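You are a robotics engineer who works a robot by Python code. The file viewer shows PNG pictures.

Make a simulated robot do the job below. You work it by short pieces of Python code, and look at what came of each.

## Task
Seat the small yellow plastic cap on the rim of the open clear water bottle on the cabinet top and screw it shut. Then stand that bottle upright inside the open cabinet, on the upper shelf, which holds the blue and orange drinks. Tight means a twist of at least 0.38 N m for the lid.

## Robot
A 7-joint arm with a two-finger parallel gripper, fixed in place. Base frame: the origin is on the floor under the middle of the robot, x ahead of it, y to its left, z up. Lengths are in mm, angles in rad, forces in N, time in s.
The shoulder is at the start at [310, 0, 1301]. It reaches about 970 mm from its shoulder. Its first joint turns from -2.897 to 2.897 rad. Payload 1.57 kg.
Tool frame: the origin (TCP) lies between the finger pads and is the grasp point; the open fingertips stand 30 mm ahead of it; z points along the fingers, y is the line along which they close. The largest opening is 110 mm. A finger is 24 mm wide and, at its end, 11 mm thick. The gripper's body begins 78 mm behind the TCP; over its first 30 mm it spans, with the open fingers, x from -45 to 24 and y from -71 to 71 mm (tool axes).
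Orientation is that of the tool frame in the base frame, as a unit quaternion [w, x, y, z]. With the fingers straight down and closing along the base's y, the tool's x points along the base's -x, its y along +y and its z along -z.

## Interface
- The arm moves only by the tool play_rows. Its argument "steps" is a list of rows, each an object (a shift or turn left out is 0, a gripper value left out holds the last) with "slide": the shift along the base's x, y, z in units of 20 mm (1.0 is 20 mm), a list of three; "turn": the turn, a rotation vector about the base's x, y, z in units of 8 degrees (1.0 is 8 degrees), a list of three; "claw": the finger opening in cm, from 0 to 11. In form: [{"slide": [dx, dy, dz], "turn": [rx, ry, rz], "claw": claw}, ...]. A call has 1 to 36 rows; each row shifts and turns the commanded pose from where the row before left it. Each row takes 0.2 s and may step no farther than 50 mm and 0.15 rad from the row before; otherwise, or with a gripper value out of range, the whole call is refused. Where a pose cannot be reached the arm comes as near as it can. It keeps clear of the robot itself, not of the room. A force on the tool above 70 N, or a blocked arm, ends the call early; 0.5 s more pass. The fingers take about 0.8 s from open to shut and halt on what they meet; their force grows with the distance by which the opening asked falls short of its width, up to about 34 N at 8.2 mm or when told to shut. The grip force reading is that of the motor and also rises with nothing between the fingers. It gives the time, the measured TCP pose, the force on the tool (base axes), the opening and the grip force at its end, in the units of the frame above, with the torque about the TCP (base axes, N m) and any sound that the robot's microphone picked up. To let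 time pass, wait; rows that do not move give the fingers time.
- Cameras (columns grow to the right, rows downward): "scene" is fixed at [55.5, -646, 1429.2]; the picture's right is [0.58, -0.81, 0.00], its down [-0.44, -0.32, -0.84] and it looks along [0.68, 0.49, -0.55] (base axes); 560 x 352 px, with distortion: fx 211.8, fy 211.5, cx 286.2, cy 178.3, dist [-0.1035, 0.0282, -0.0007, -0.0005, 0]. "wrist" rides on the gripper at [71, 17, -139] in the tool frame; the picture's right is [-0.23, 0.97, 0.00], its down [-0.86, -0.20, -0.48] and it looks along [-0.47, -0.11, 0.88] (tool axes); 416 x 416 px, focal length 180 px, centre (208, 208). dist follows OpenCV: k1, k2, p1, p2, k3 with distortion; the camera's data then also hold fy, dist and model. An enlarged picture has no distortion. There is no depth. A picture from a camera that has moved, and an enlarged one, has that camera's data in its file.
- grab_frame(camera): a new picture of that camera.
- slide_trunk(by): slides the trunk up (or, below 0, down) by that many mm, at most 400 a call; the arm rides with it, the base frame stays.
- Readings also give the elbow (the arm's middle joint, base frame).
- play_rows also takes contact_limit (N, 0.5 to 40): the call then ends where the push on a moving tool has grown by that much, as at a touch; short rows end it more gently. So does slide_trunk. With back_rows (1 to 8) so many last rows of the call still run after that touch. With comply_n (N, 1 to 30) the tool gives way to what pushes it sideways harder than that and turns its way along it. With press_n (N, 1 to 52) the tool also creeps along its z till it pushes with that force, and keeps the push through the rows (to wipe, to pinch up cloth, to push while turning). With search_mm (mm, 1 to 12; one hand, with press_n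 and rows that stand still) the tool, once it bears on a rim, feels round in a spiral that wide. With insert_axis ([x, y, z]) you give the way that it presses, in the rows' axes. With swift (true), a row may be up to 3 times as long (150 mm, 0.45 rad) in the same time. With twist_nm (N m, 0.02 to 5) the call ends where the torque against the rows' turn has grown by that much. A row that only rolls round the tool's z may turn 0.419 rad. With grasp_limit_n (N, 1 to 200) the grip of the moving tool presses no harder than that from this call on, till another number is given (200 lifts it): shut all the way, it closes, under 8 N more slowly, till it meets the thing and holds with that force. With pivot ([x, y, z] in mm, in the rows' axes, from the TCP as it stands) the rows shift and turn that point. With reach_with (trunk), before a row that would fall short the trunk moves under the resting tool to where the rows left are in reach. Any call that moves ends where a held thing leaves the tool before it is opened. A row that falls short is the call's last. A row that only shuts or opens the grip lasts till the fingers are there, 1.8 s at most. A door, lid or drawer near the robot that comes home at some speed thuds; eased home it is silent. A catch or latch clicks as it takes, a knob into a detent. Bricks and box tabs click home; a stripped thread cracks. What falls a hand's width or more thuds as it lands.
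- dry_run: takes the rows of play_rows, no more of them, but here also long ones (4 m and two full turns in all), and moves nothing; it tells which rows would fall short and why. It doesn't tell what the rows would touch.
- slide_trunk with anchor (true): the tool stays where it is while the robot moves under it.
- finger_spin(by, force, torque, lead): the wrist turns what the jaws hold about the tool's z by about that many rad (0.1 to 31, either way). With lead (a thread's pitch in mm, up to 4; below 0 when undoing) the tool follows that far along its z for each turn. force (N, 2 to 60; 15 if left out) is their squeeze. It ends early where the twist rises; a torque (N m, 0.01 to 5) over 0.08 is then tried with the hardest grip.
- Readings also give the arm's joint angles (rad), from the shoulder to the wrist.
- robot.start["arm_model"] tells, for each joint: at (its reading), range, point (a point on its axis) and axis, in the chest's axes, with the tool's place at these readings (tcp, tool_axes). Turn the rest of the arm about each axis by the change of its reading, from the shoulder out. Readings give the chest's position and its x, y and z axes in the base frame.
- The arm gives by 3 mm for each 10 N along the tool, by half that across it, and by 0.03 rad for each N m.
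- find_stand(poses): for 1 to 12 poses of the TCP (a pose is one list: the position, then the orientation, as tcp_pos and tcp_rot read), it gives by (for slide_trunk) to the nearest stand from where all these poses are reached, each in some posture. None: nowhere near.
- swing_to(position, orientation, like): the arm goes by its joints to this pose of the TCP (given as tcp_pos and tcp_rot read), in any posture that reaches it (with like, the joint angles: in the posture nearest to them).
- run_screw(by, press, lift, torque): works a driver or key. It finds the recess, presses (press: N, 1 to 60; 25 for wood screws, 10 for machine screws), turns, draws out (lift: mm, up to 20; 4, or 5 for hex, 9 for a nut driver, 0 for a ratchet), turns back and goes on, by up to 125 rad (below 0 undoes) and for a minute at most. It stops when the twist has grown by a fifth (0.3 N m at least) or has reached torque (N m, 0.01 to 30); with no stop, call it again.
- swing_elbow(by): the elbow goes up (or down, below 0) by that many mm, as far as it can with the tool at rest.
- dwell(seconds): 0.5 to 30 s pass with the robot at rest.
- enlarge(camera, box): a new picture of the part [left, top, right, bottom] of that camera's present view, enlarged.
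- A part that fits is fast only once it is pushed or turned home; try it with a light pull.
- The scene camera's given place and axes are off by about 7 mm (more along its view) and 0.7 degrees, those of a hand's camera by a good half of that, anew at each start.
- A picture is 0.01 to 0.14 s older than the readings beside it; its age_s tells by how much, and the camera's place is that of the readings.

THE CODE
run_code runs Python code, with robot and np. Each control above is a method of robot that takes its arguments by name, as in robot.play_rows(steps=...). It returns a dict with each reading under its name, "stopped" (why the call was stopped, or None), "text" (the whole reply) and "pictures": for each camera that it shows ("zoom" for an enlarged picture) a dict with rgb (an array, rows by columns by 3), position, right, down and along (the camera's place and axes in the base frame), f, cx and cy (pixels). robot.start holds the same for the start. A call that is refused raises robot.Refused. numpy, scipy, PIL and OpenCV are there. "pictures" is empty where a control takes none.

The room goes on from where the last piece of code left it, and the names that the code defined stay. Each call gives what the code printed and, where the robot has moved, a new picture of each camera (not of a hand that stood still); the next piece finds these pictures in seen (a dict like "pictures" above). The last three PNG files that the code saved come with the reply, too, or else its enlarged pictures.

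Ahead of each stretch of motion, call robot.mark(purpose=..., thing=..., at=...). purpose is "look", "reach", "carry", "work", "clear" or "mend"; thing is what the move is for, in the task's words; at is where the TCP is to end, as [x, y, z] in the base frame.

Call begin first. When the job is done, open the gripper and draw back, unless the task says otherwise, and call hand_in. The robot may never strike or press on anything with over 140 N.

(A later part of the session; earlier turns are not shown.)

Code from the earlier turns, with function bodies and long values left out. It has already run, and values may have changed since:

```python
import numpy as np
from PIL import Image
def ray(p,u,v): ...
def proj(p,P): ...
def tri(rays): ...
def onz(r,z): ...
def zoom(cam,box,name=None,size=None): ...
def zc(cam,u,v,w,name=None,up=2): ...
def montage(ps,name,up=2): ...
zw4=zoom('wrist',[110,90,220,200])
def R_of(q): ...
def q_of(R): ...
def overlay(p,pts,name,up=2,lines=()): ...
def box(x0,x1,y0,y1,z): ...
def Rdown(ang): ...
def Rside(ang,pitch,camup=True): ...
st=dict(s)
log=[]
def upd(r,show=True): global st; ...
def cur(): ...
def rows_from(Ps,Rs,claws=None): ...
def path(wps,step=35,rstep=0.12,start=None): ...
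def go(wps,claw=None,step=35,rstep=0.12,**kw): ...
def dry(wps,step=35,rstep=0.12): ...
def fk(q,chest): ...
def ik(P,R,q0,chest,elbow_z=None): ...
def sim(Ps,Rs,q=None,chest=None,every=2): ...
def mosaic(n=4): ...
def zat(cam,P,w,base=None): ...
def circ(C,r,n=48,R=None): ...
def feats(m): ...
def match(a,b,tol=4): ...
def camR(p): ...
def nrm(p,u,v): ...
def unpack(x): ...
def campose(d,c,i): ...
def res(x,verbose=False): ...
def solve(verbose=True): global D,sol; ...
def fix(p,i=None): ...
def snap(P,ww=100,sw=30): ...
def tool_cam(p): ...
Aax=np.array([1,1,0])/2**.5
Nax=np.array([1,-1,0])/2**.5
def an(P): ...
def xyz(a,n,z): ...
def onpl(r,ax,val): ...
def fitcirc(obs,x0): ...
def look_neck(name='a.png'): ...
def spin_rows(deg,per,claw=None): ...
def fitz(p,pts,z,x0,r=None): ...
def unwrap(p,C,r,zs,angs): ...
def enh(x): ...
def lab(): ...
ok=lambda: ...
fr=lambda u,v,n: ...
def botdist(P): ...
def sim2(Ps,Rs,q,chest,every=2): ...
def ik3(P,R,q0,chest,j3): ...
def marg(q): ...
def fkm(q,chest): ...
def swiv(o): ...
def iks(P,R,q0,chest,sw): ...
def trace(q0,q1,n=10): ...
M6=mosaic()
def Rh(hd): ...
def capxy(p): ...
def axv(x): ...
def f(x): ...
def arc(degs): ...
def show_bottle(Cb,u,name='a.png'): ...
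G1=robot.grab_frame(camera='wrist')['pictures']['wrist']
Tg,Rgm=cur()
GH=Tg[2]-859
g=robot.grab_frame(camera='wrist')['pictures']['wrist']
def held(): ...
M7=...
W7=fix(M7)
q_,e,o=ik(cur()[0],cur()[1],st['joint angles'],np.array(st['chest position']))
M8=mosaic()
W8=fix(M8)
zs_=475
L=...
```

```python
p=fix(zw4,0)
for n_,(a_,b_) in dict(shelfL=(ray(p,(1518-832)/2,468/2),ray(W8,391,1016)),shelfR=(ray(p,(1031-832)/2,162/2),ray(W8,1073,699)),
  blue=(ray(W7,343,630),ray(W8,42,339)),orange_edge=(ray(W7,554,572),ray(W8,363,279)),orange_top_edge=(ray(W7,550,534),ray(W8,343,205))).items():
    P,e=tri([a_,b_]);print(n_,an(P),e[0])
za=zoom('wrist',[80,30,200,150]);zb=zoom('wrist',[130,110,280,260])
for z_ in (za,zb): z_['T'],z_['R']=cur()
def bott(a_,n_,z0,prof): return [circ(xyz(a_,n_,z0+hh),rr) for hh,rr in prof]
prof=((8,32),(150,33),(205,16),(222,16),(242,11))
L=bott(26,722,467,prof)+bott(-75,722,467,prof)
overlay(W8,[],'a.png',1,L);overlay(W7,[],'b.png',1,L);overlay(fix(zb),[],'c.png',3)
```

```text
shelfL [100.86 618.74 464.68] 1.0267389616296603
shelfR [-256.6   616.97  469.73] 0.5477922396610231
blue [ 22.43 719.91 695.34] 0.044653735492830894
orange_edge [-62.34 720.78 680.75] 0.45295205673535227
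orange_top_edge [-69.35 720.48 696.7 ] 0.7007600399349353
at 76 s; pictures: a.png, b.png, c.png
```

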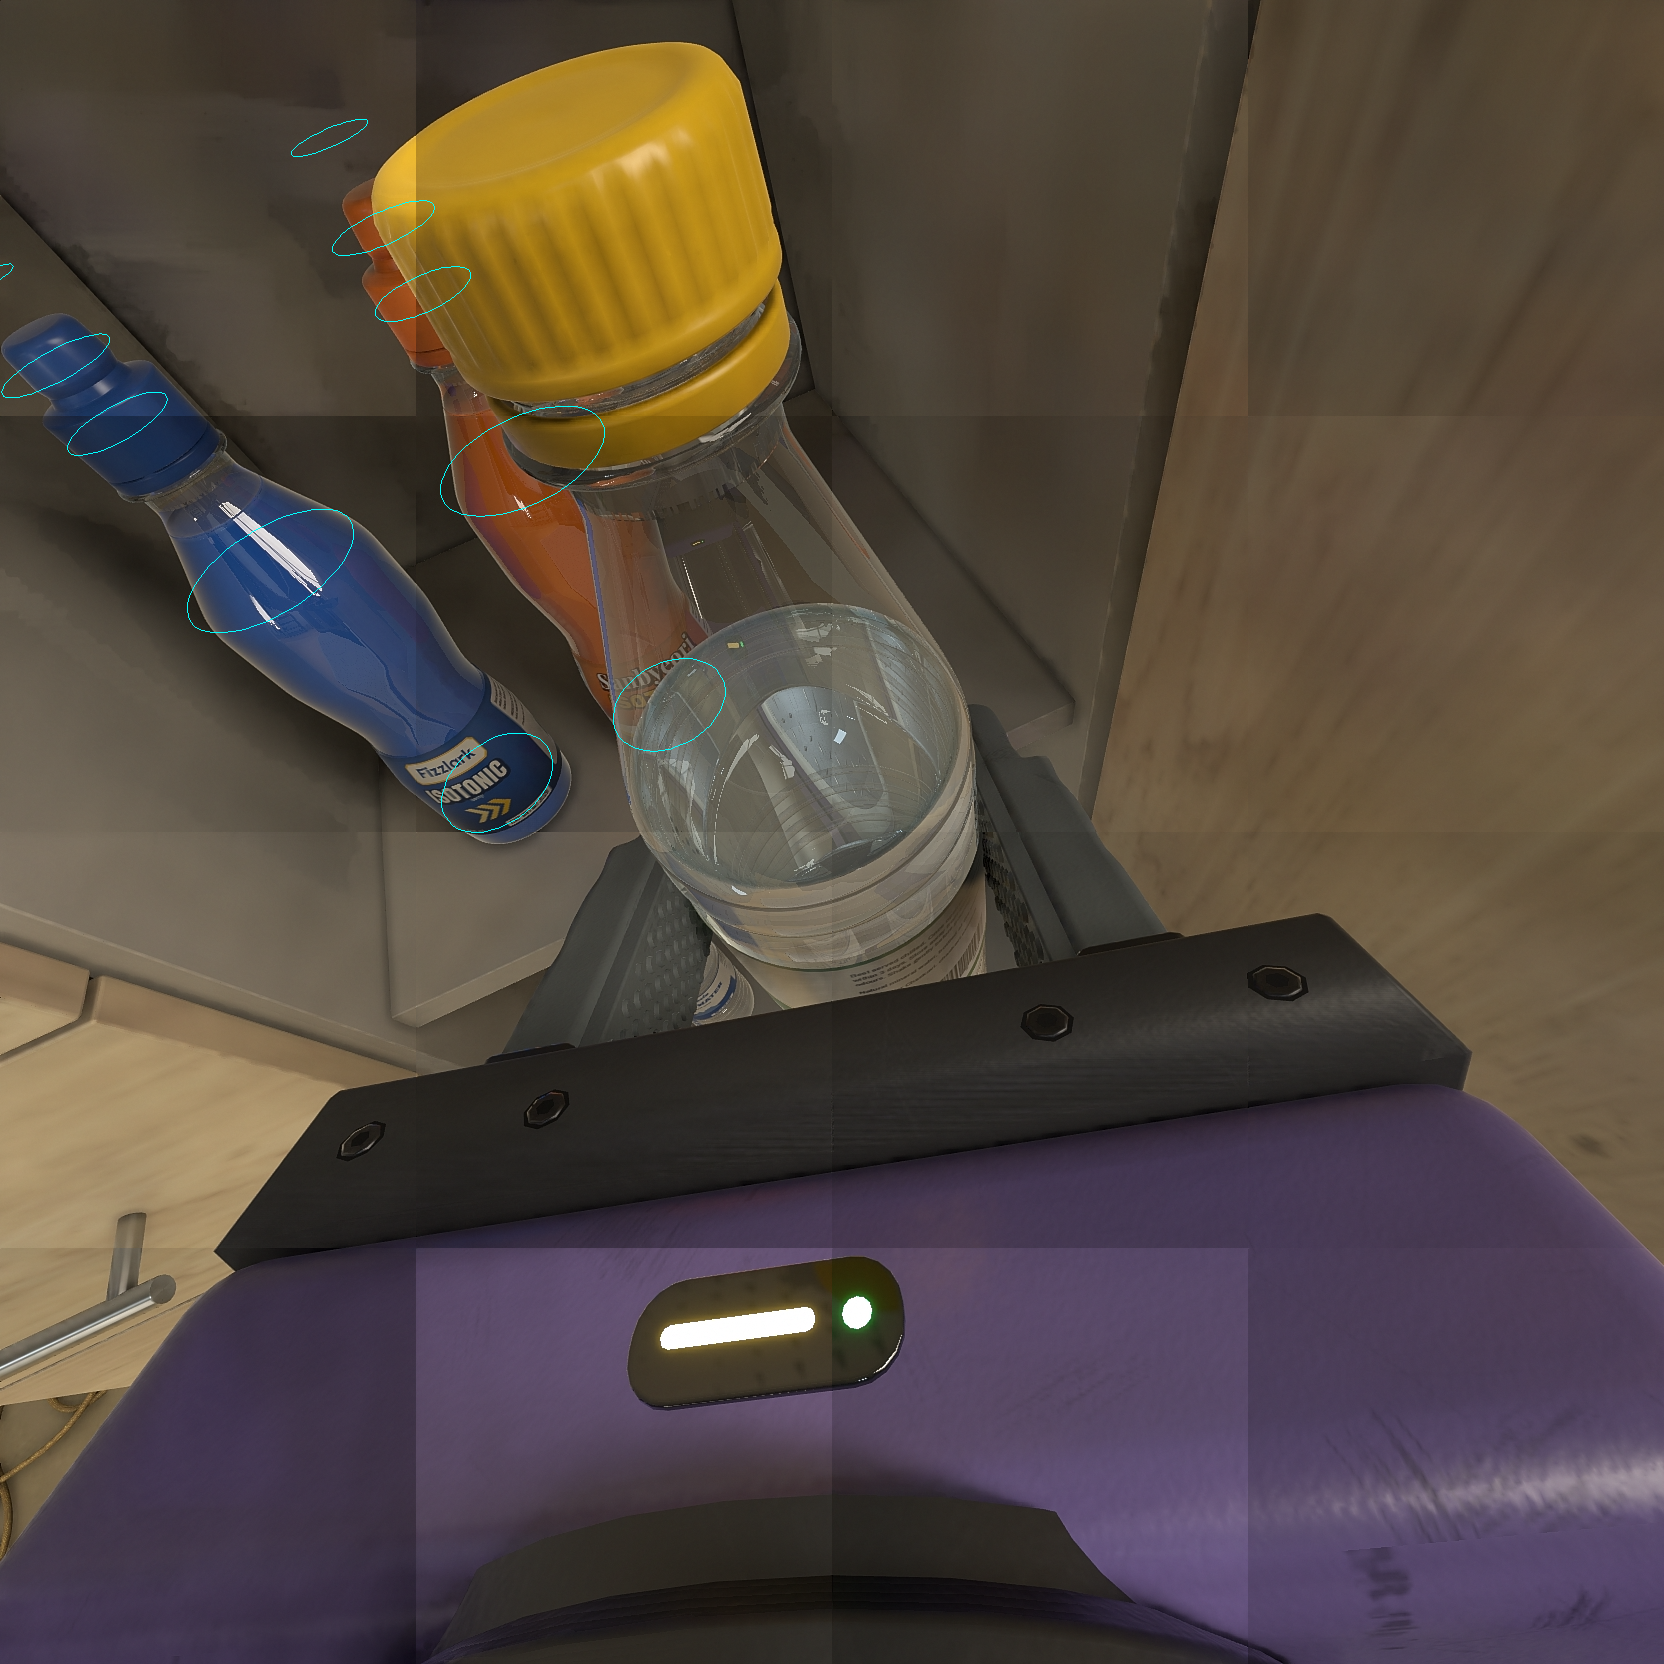

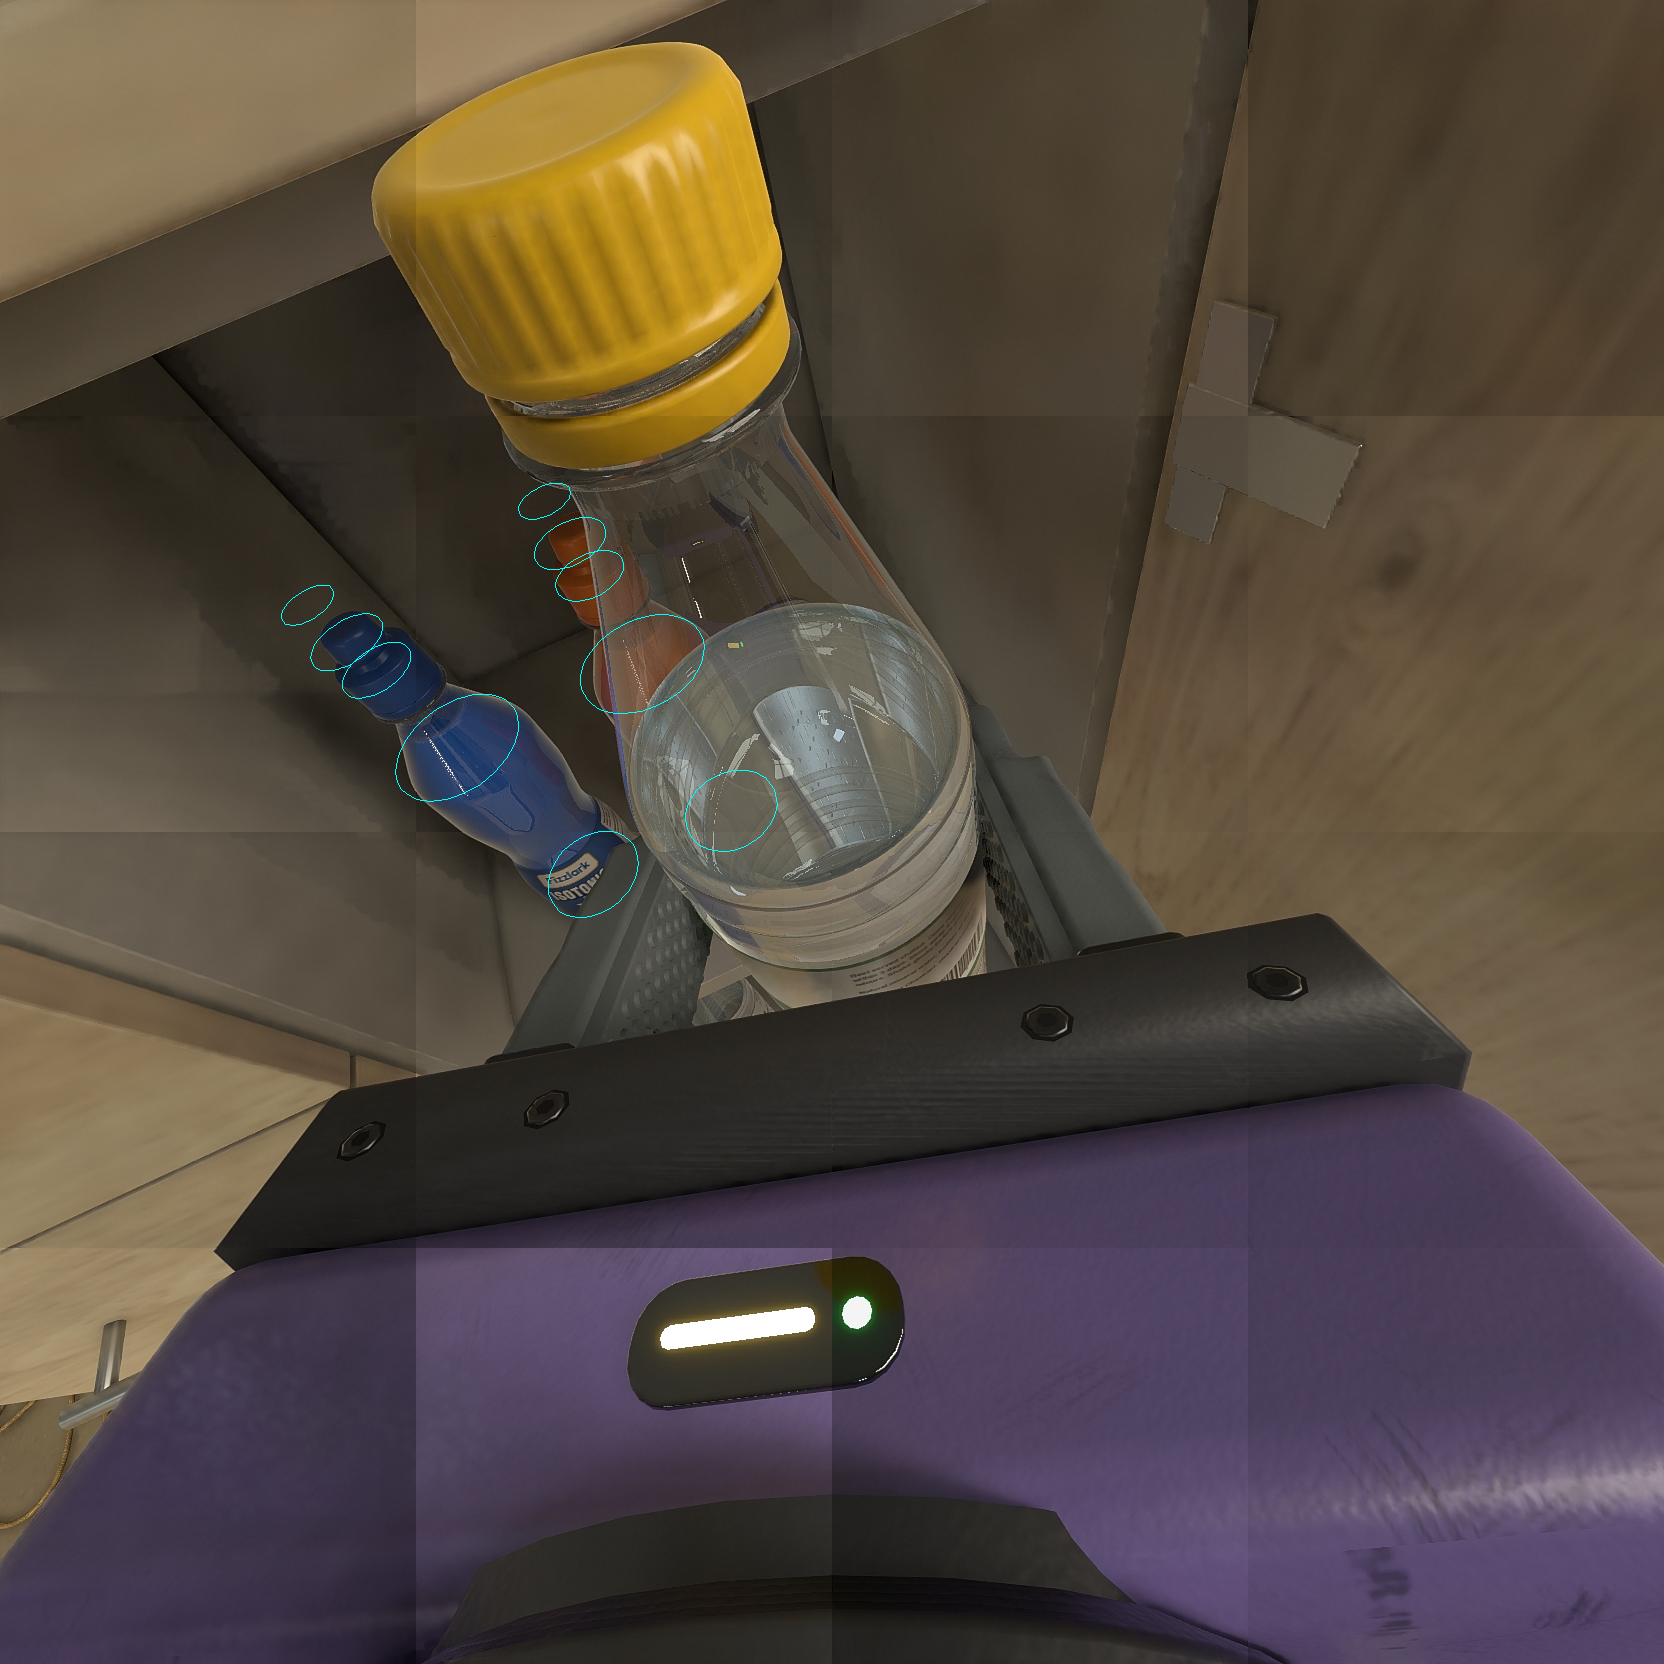

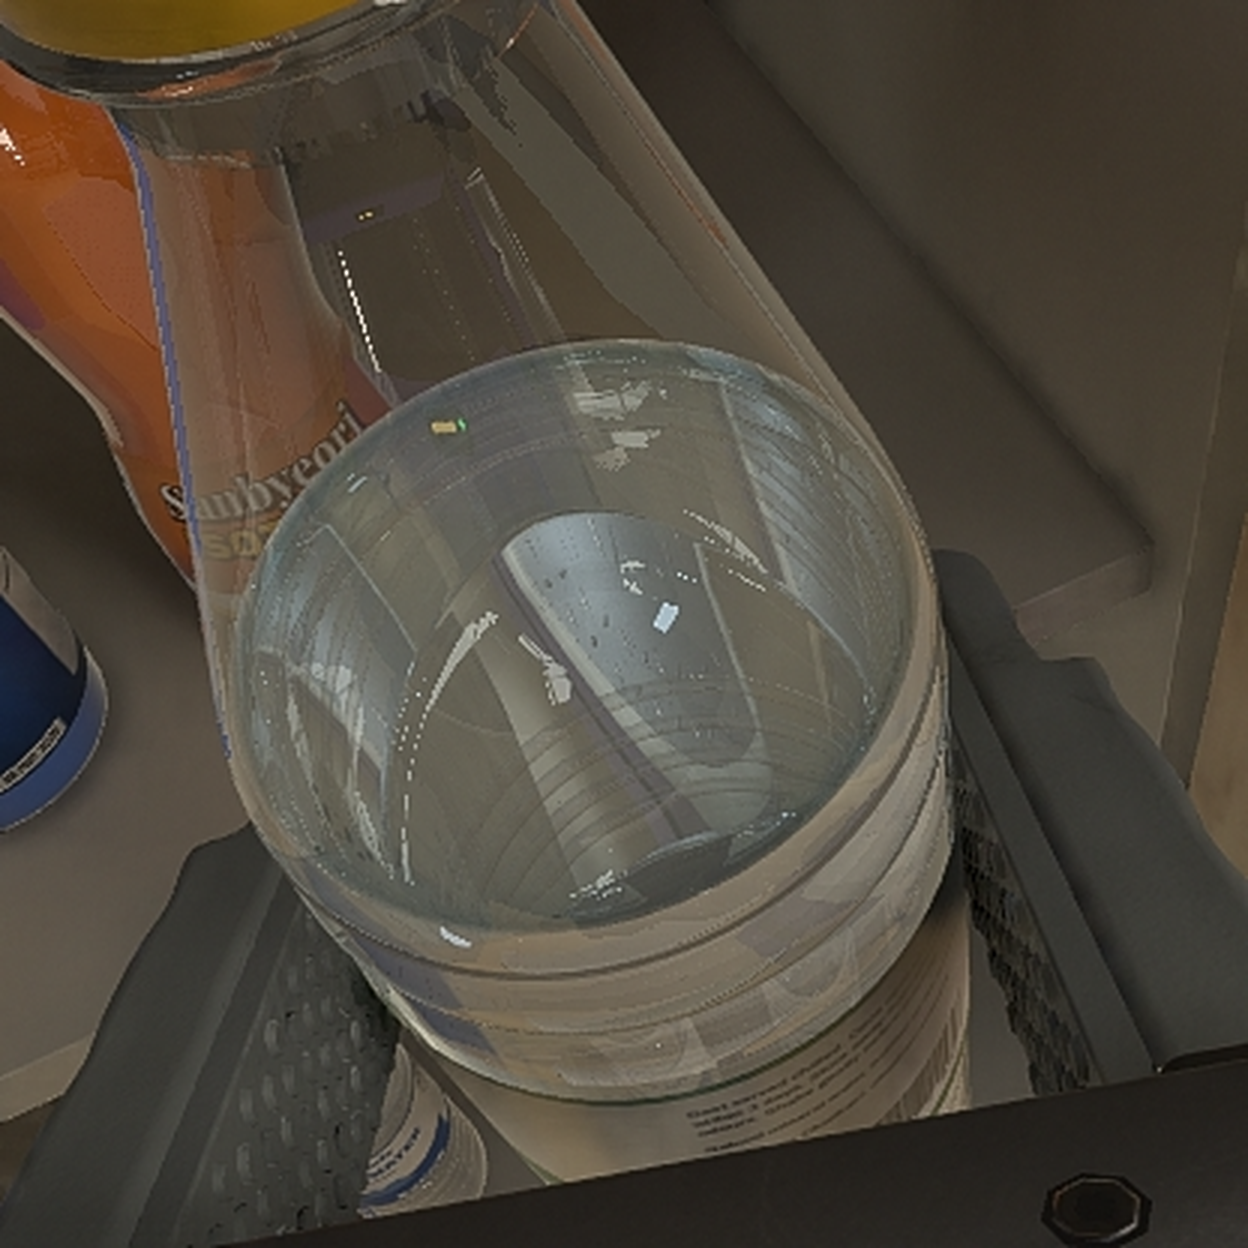

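```python
print('door edge',an(onpl(ray(W8,1093,815),Nax,598)),an(onpl(ray(W8,1093,815),Nax,585)))
wps=[(xyz(-153,572,603),Rh(-59)),(xyz(-172,640,587),Rh(-58)),(xyz(-179,681,576),Rh(-58))]
d=dry(wps,step=22);sim2(*path(wps,22),np.array(st['joint angles']),np.array(st['chest position']),3)
if 'every row' in d['text']:
    robot.mark(purpose='carry',thing='clear water bottle',at=[float(x) for x in xyz(-179,681,466+GH)])
    r=go(wps,claw=0,step=22);print(an(st['tcp_pos']),an(st['elbow']))
    print('bottle axis',(cur()[1]*Rgm.inv()).apply([0,0,1000]))
    M9=mosaic(2);overlay(M9,[],'a.png',2)
```

```text
door edge [-265.32  598.    382.17] [-253.66  585.    410.37]
9 rows
every row is in reach
0 [-119.  509.  619.] [ 0.54  0.59  2.25  1.68  0.56 -1.55  1.28] 0.0 elbow [237. 415. 862.] wrist [-63. 306. 741.]
3 [-147.  559.  606.] [ 0.64  0.58  2.07  1.52  0.53 -1.42  1.3 ] 0.0 elbow [213. 417. 863.] wrist [-94. 356. 729.]
6 [-169.  625.  591.] [ 0.79  0.61  1.88  1.3   0.48 -1.27  1.29] 0.0 elbow [181. 429. 872.] wrist [-120.  421.  714.]
9 [-179.  681.  576.] [ 0.91  0.66  1.77  1.09  0.44 -1.11  1.24] 0.0 elbow [152. 441. 885.] wrist [-131.  477.  699.]
clock: 78.6
tcp_pos: [353.5, -608.8, 574.4]
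tcp_rot: [0.242, 0.76, -0.422, 0.431]
force: [0.3, 0.2, -3.6]
moment: [0.0, 0.02, 0.02]
width: 59.1
grasp_force: 33.1
joint angles: [0.922, 0.656, 1.761, 1.082, 0.435, -1.107, 1.239]
elbow: [415.7, -201.9, 885.2]
joints allow a turn about the tool's z of: [2.443, -4.712]
trunk travel left (down, up): [-367.0, 243.0]
chest position: [310.8, -2.0, 1190.7]
chest axes: [[1.0, 0.0, -0.0003], [0.0, 1.0, 0.0008], [0.0003, -0.0008, 1.0]]
[-180.52  680.45  574.4 ] [151.18 436.71 885.2 ]
bottle axis [  6.03  -2.48 999.98]
at 79 s; pictures: scene, wrist, a.png
```

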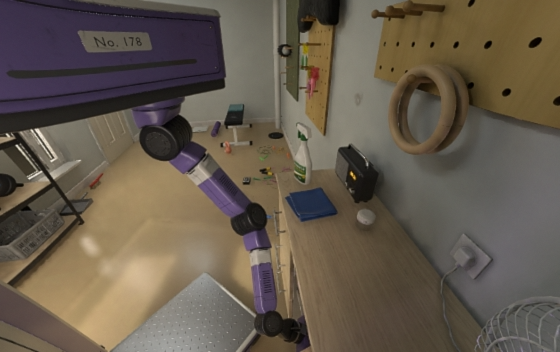

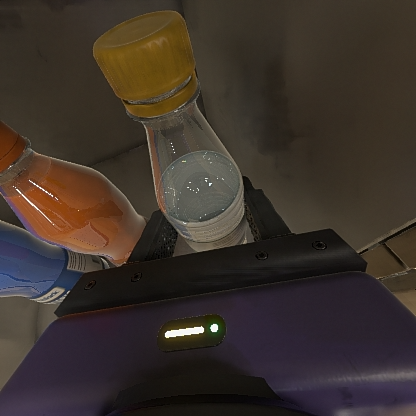

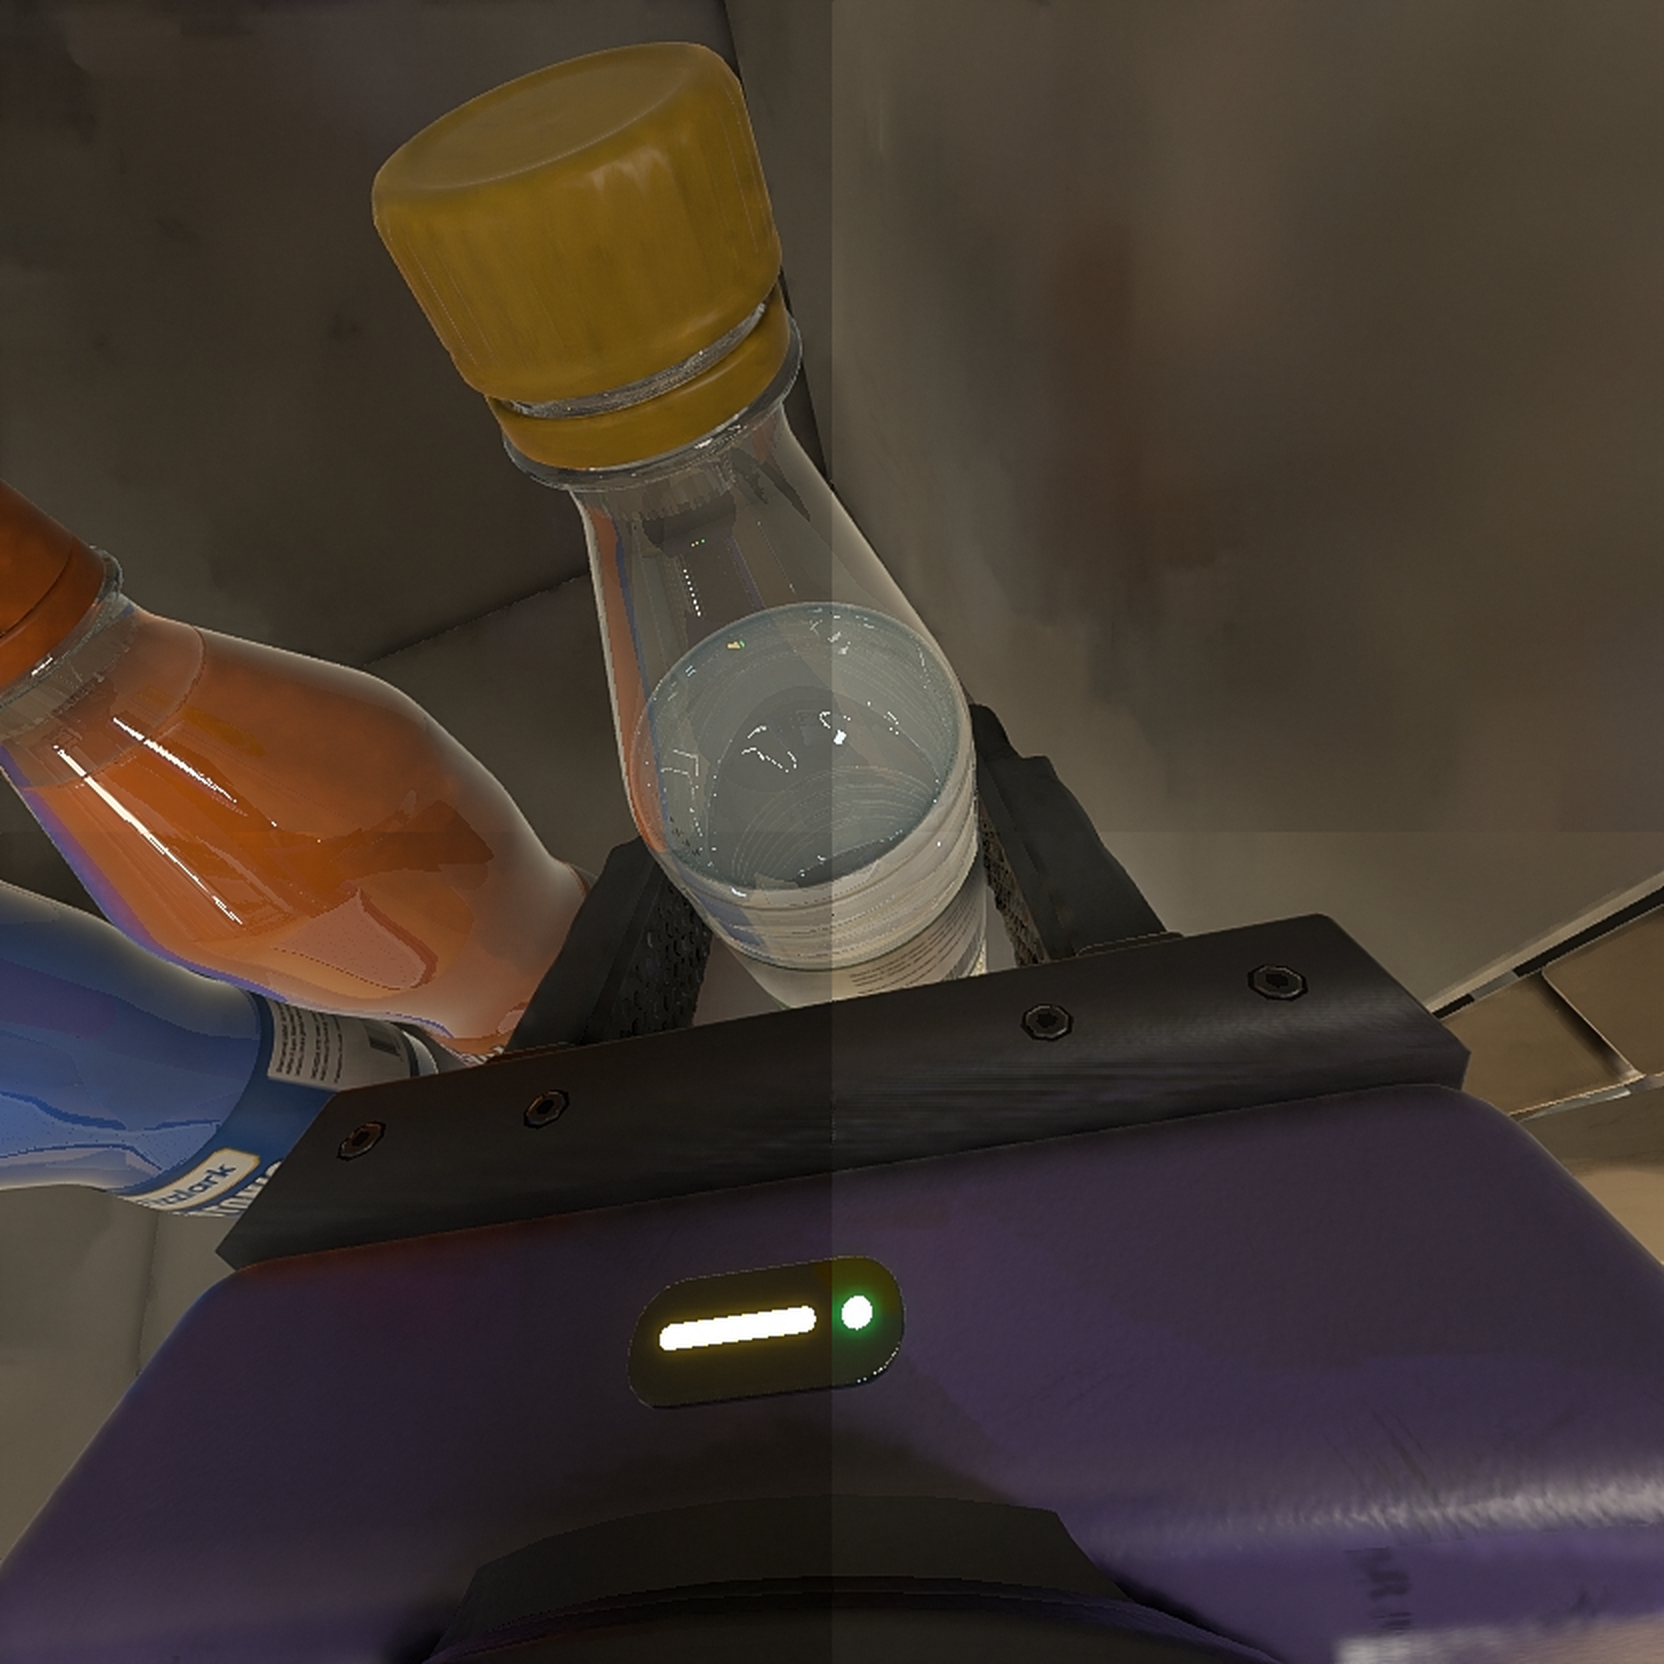

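```python
rows=[{'slide':[0,0,-2.5/20],'claw':0}]*9
r=upd(robot.play_rows(steps=rows,contact_limit=5));print(an(st['tcp_pos']),st['tcp_pos'][2]-GH)
```

```text
clock: 80.7
tcp_pos: [353.9, -609.2, 562.2]
tcp_rot: [0.242, 0.759, -0.422, 0.432]
force: [0.2, 0.5, -2.6]
moment: [0.01, -0.04, 0.02]
width: 59.1
grasp_force: 33.5
joint angles: [0.963, 0.648, 1.745, 1.009, 0.449, -1.075, 1.201]
elbow: [408.9, -207.2, 883.7]
joints allow a turn about the tool's z of: [2.443, -4.538]
trunk travel left (down, up): [-368.0, 242.0]
chest position: [310.8, -1.9, 1190.6]
chest axes: [[1.0, 0.0, -0.0003], [0.0, 1.0, 0.0007], [0.0003, -0.0007, 1.0]]
stopped in row 8: the force on the tool changed by as much as was asked; the commanded pose now lies on the row's line, as far along as the tool got
[-180.52  681.01  562.2 ] 464.70000000000005
at 81 s; pictures: scene, wrist
```

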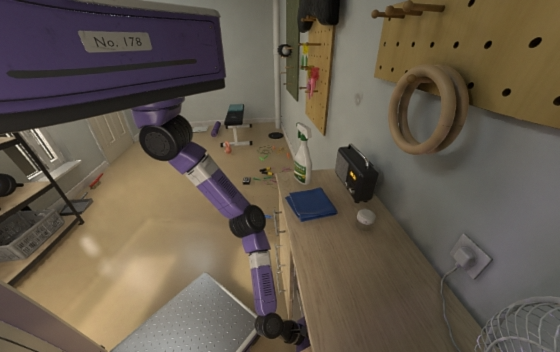

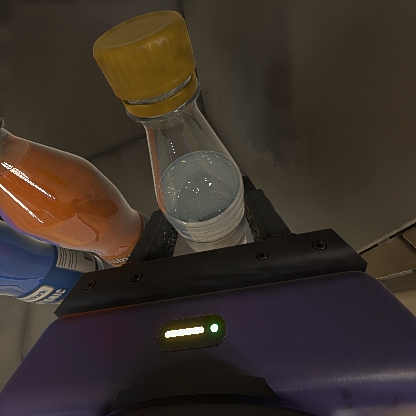

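```python
T,R=cur();hz=R.apply([0,0,1]);hz[2]=0;hz/=np.linalg.norm(hz)
Pend=T-hz*175+[0,0,45]
robot.mark(purpose='clear',thing='clear water bottle',at=[float(x) for x in Pend])
ga=robot.grab_frame(camera='wrist')['pictures']['wrist']
r=upd(robot.play_rows(steps=[{'slide':[0,0,-1.0/20],'claw':0},{'claw':7.9}]))
gb=robot.grab_frame(camera='wrist')['pictures']['wrist'];dd=np.linalg.norm(capxy(ga)-capxy(gb));print(dd)
if dd<10 and st['width']>76 and np.linalg.norm(st['force'])<2:
    T,R=cur()
    r=go([(T-hz*60+[0,0,10],R),(Pend,R)],step=24)
M10=mosaic();W10=fix(M10)
overlay(W10,[],'a.png',1,bott(-180,679,465,((5,32),(196,16.4)))+bott(22,720,465,((5,32),(230,10)))+bott(-79,719,465,((5,32),(230,10))))
```

```text
clock: 81.4
tcp_pos: [354.5, -609.7, 561.6]
tcp_rot: [0.242, 0.759, -0.423, 0.431]
force: [0.3, 0.5, 0.5]
moment: [-0.02, -0.01, -0.01]
width: 78.9
grasp_force: 0.1
joint angles: [0.97, 0.648, 1.742, 1.0, 0.447, -1.07, 1.199]
elbow: [406.0, -205.5, 884.9]
joints allow a turn about the tool's z of: [2.443, -4.538]
trunk travel left (down, up): [-368.0, 242.0]
chest position: [310.8, -1.8, 1190.8]
chest axes: [[1.0, 0.0, -0.0003], [0.0, 1.0, 0.0007], [0.0003, -0.0007, 1.0]]
0.927990996459078
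clock: 83.5
tcp_pos: [262.8, -460.0, 606.4]
tcp_rot: [0.242, 0.759, -0.423, 0.431]
force: [-0.7, -0.8, 0.2]
moment: [-0.01, -0.03, 0.0]
width: 78.9
grasp_force: 0.1
joint angles: [0.613, 0.515, 2.126, 1.58, 0.583, -1.518, 1.302]
elbow: [430.7, -126.8, 849.9]
joints allow a turn about the tool's z of: [2.618, -4.538]
trunk travel left (down, up): [-368.0, 242.0]
chest position: [310.7, -1.5, 1190.4]
chest axes: [[1.0, 0.0, -0.0003], [0.0, 1.0, 0.0004], [0.0003, -0.0004, 1.0]]
at 83 s; pictures: scene, wrist, a.png
```

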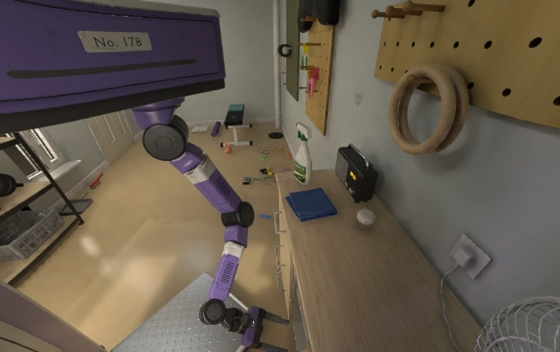

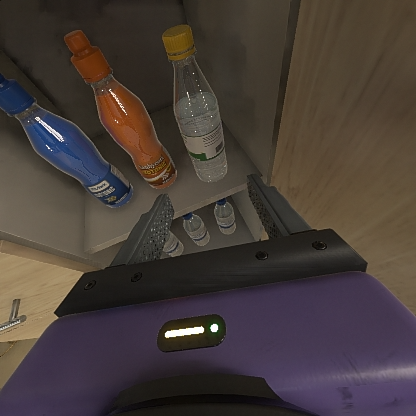

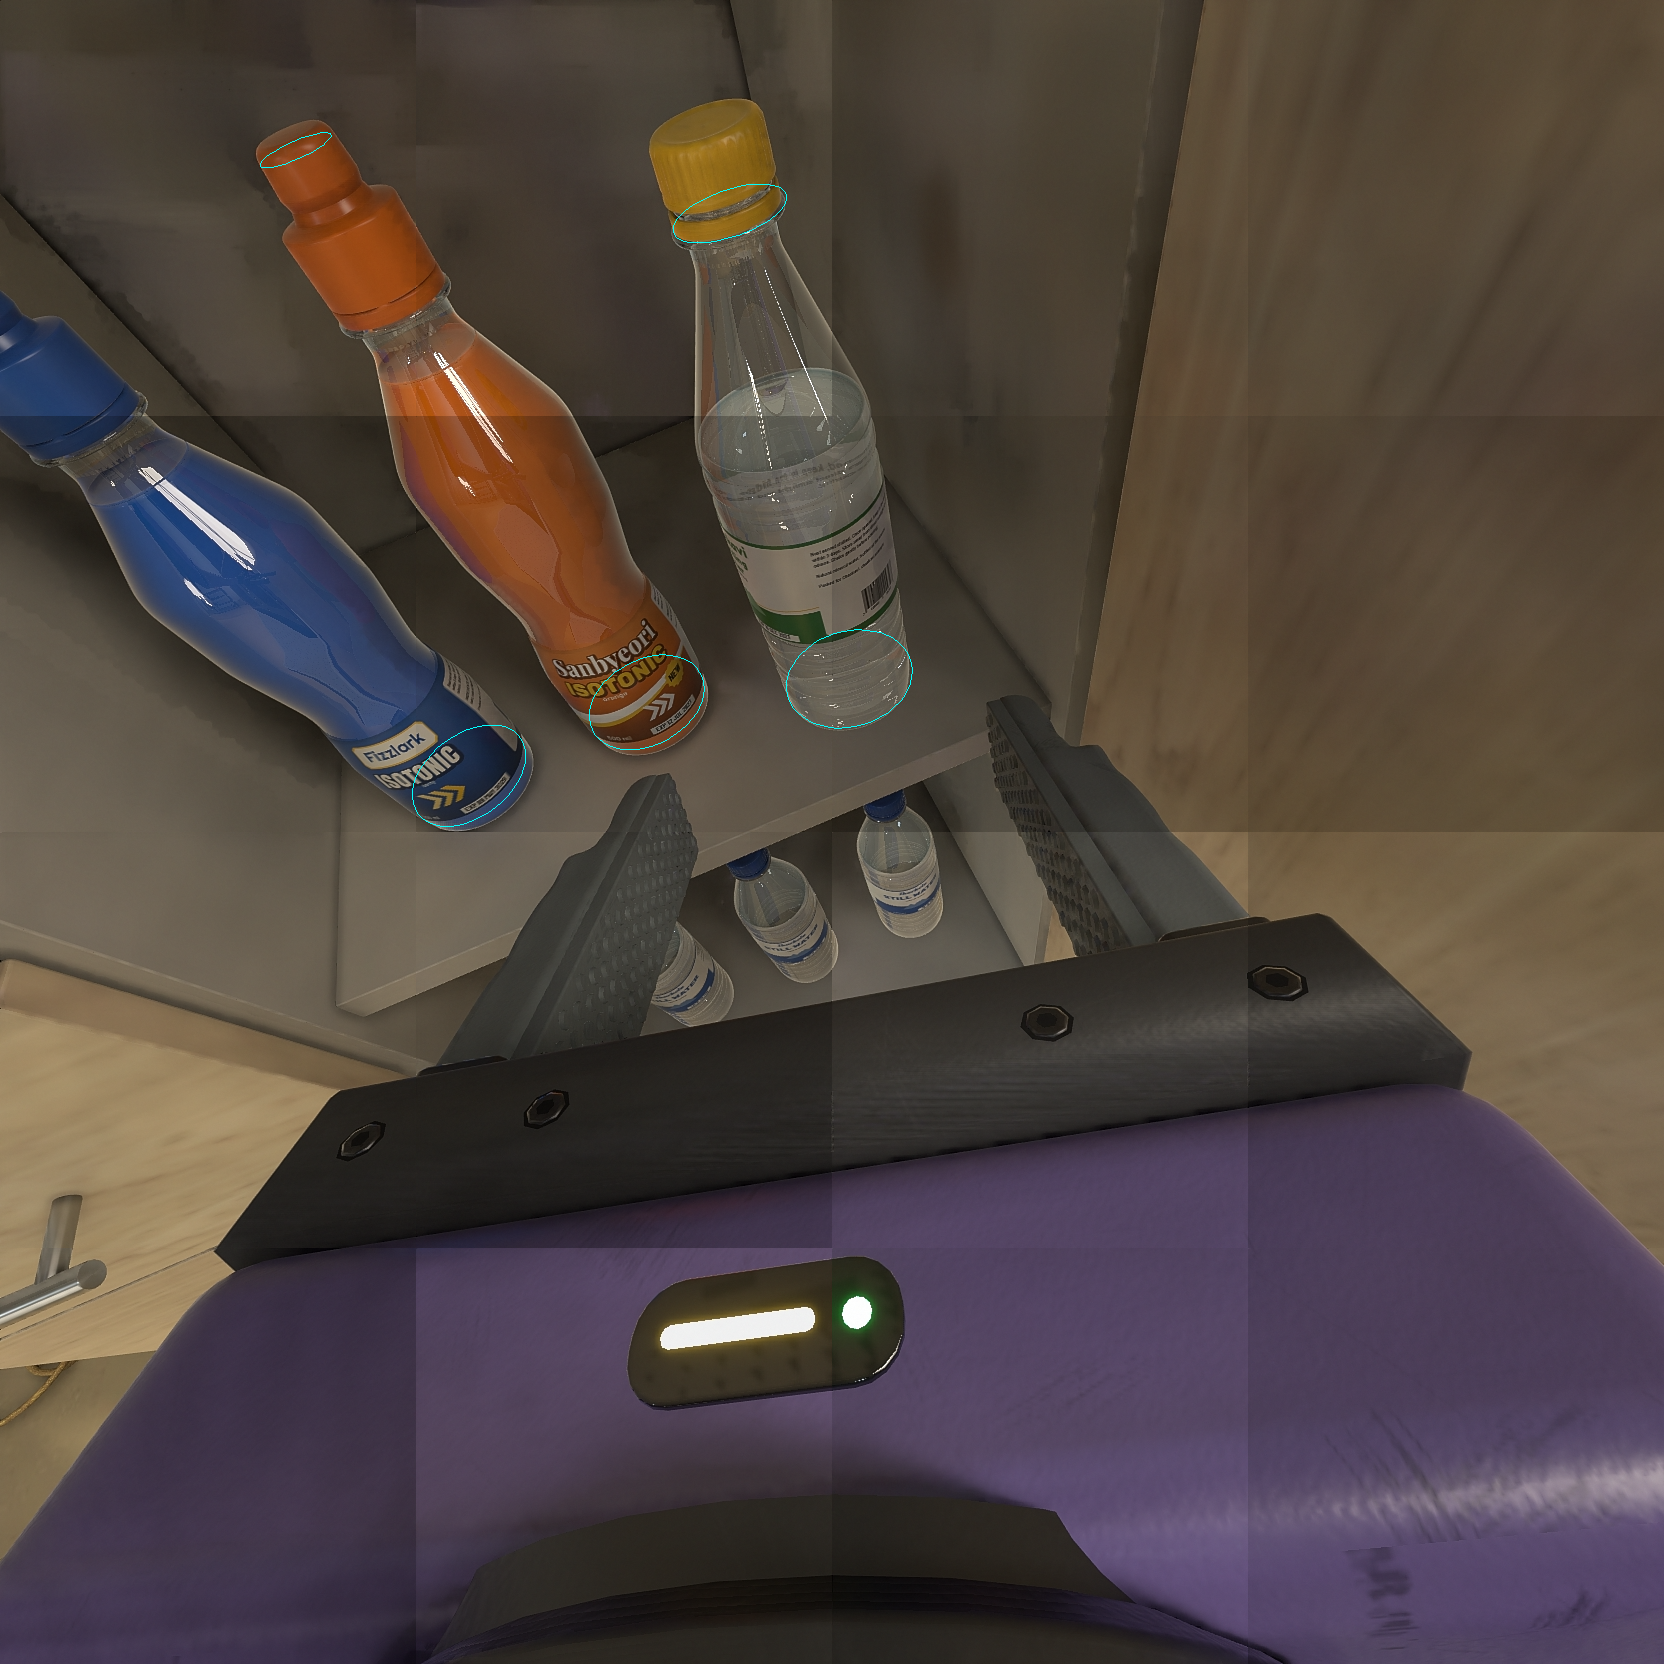

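```python
W6=fix(M6)
ims=[]
for Wp,uvf,z0,off in ((W6,(734,240),859,0),(W10,(727,220),464.7,4)):
    # centre from the bottle's known place, corrected sideways by the flange's middle
    C0=np.array([485.1,-588.7,0]) if z0>800 else xyz(-180,679,0)
    o,dv=ray(Wp,*uvf);t=((C0-o)[:2]@dv[:2])/(dv[:2]@dv[:2]);C=o+dv*t;print(C,C[2]-z0);zb0=C[2]-196
    aa=np.arange(45,205,0.125)+off
    ims.append(np.dstack([enh(unwrap(Wp,C,15.3,zb0+np.arange(219,195,-0.125),aa))]*3))
    ims.append(unwrap(Wp,C,31,zb0+np.arange(116,50,-0.4),aa))
Image.fromarray(np.vstack([ims[0],ims[2],ims[1],ims[3]])).save('a.png')
print([l['text'] for l in log if 'sound' in l['text'] or 'heard' in l['text']])
```

```text
[ 485.21 -588.63 1057.06] 198.06327629373027
[ 353.78 -606.75  659.61] 194.90791532970064
[]
at 83 s; pictures: a.png
```

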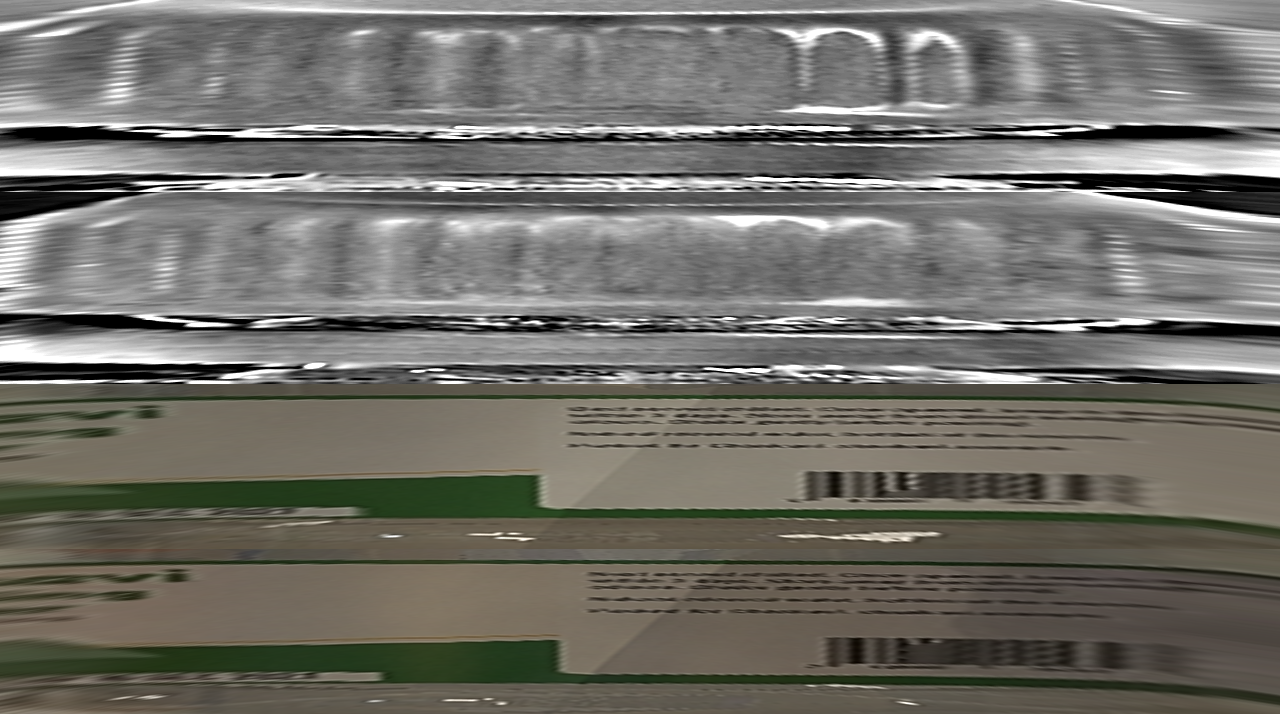

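Request:
hand_in()

```text
Handed in.
```

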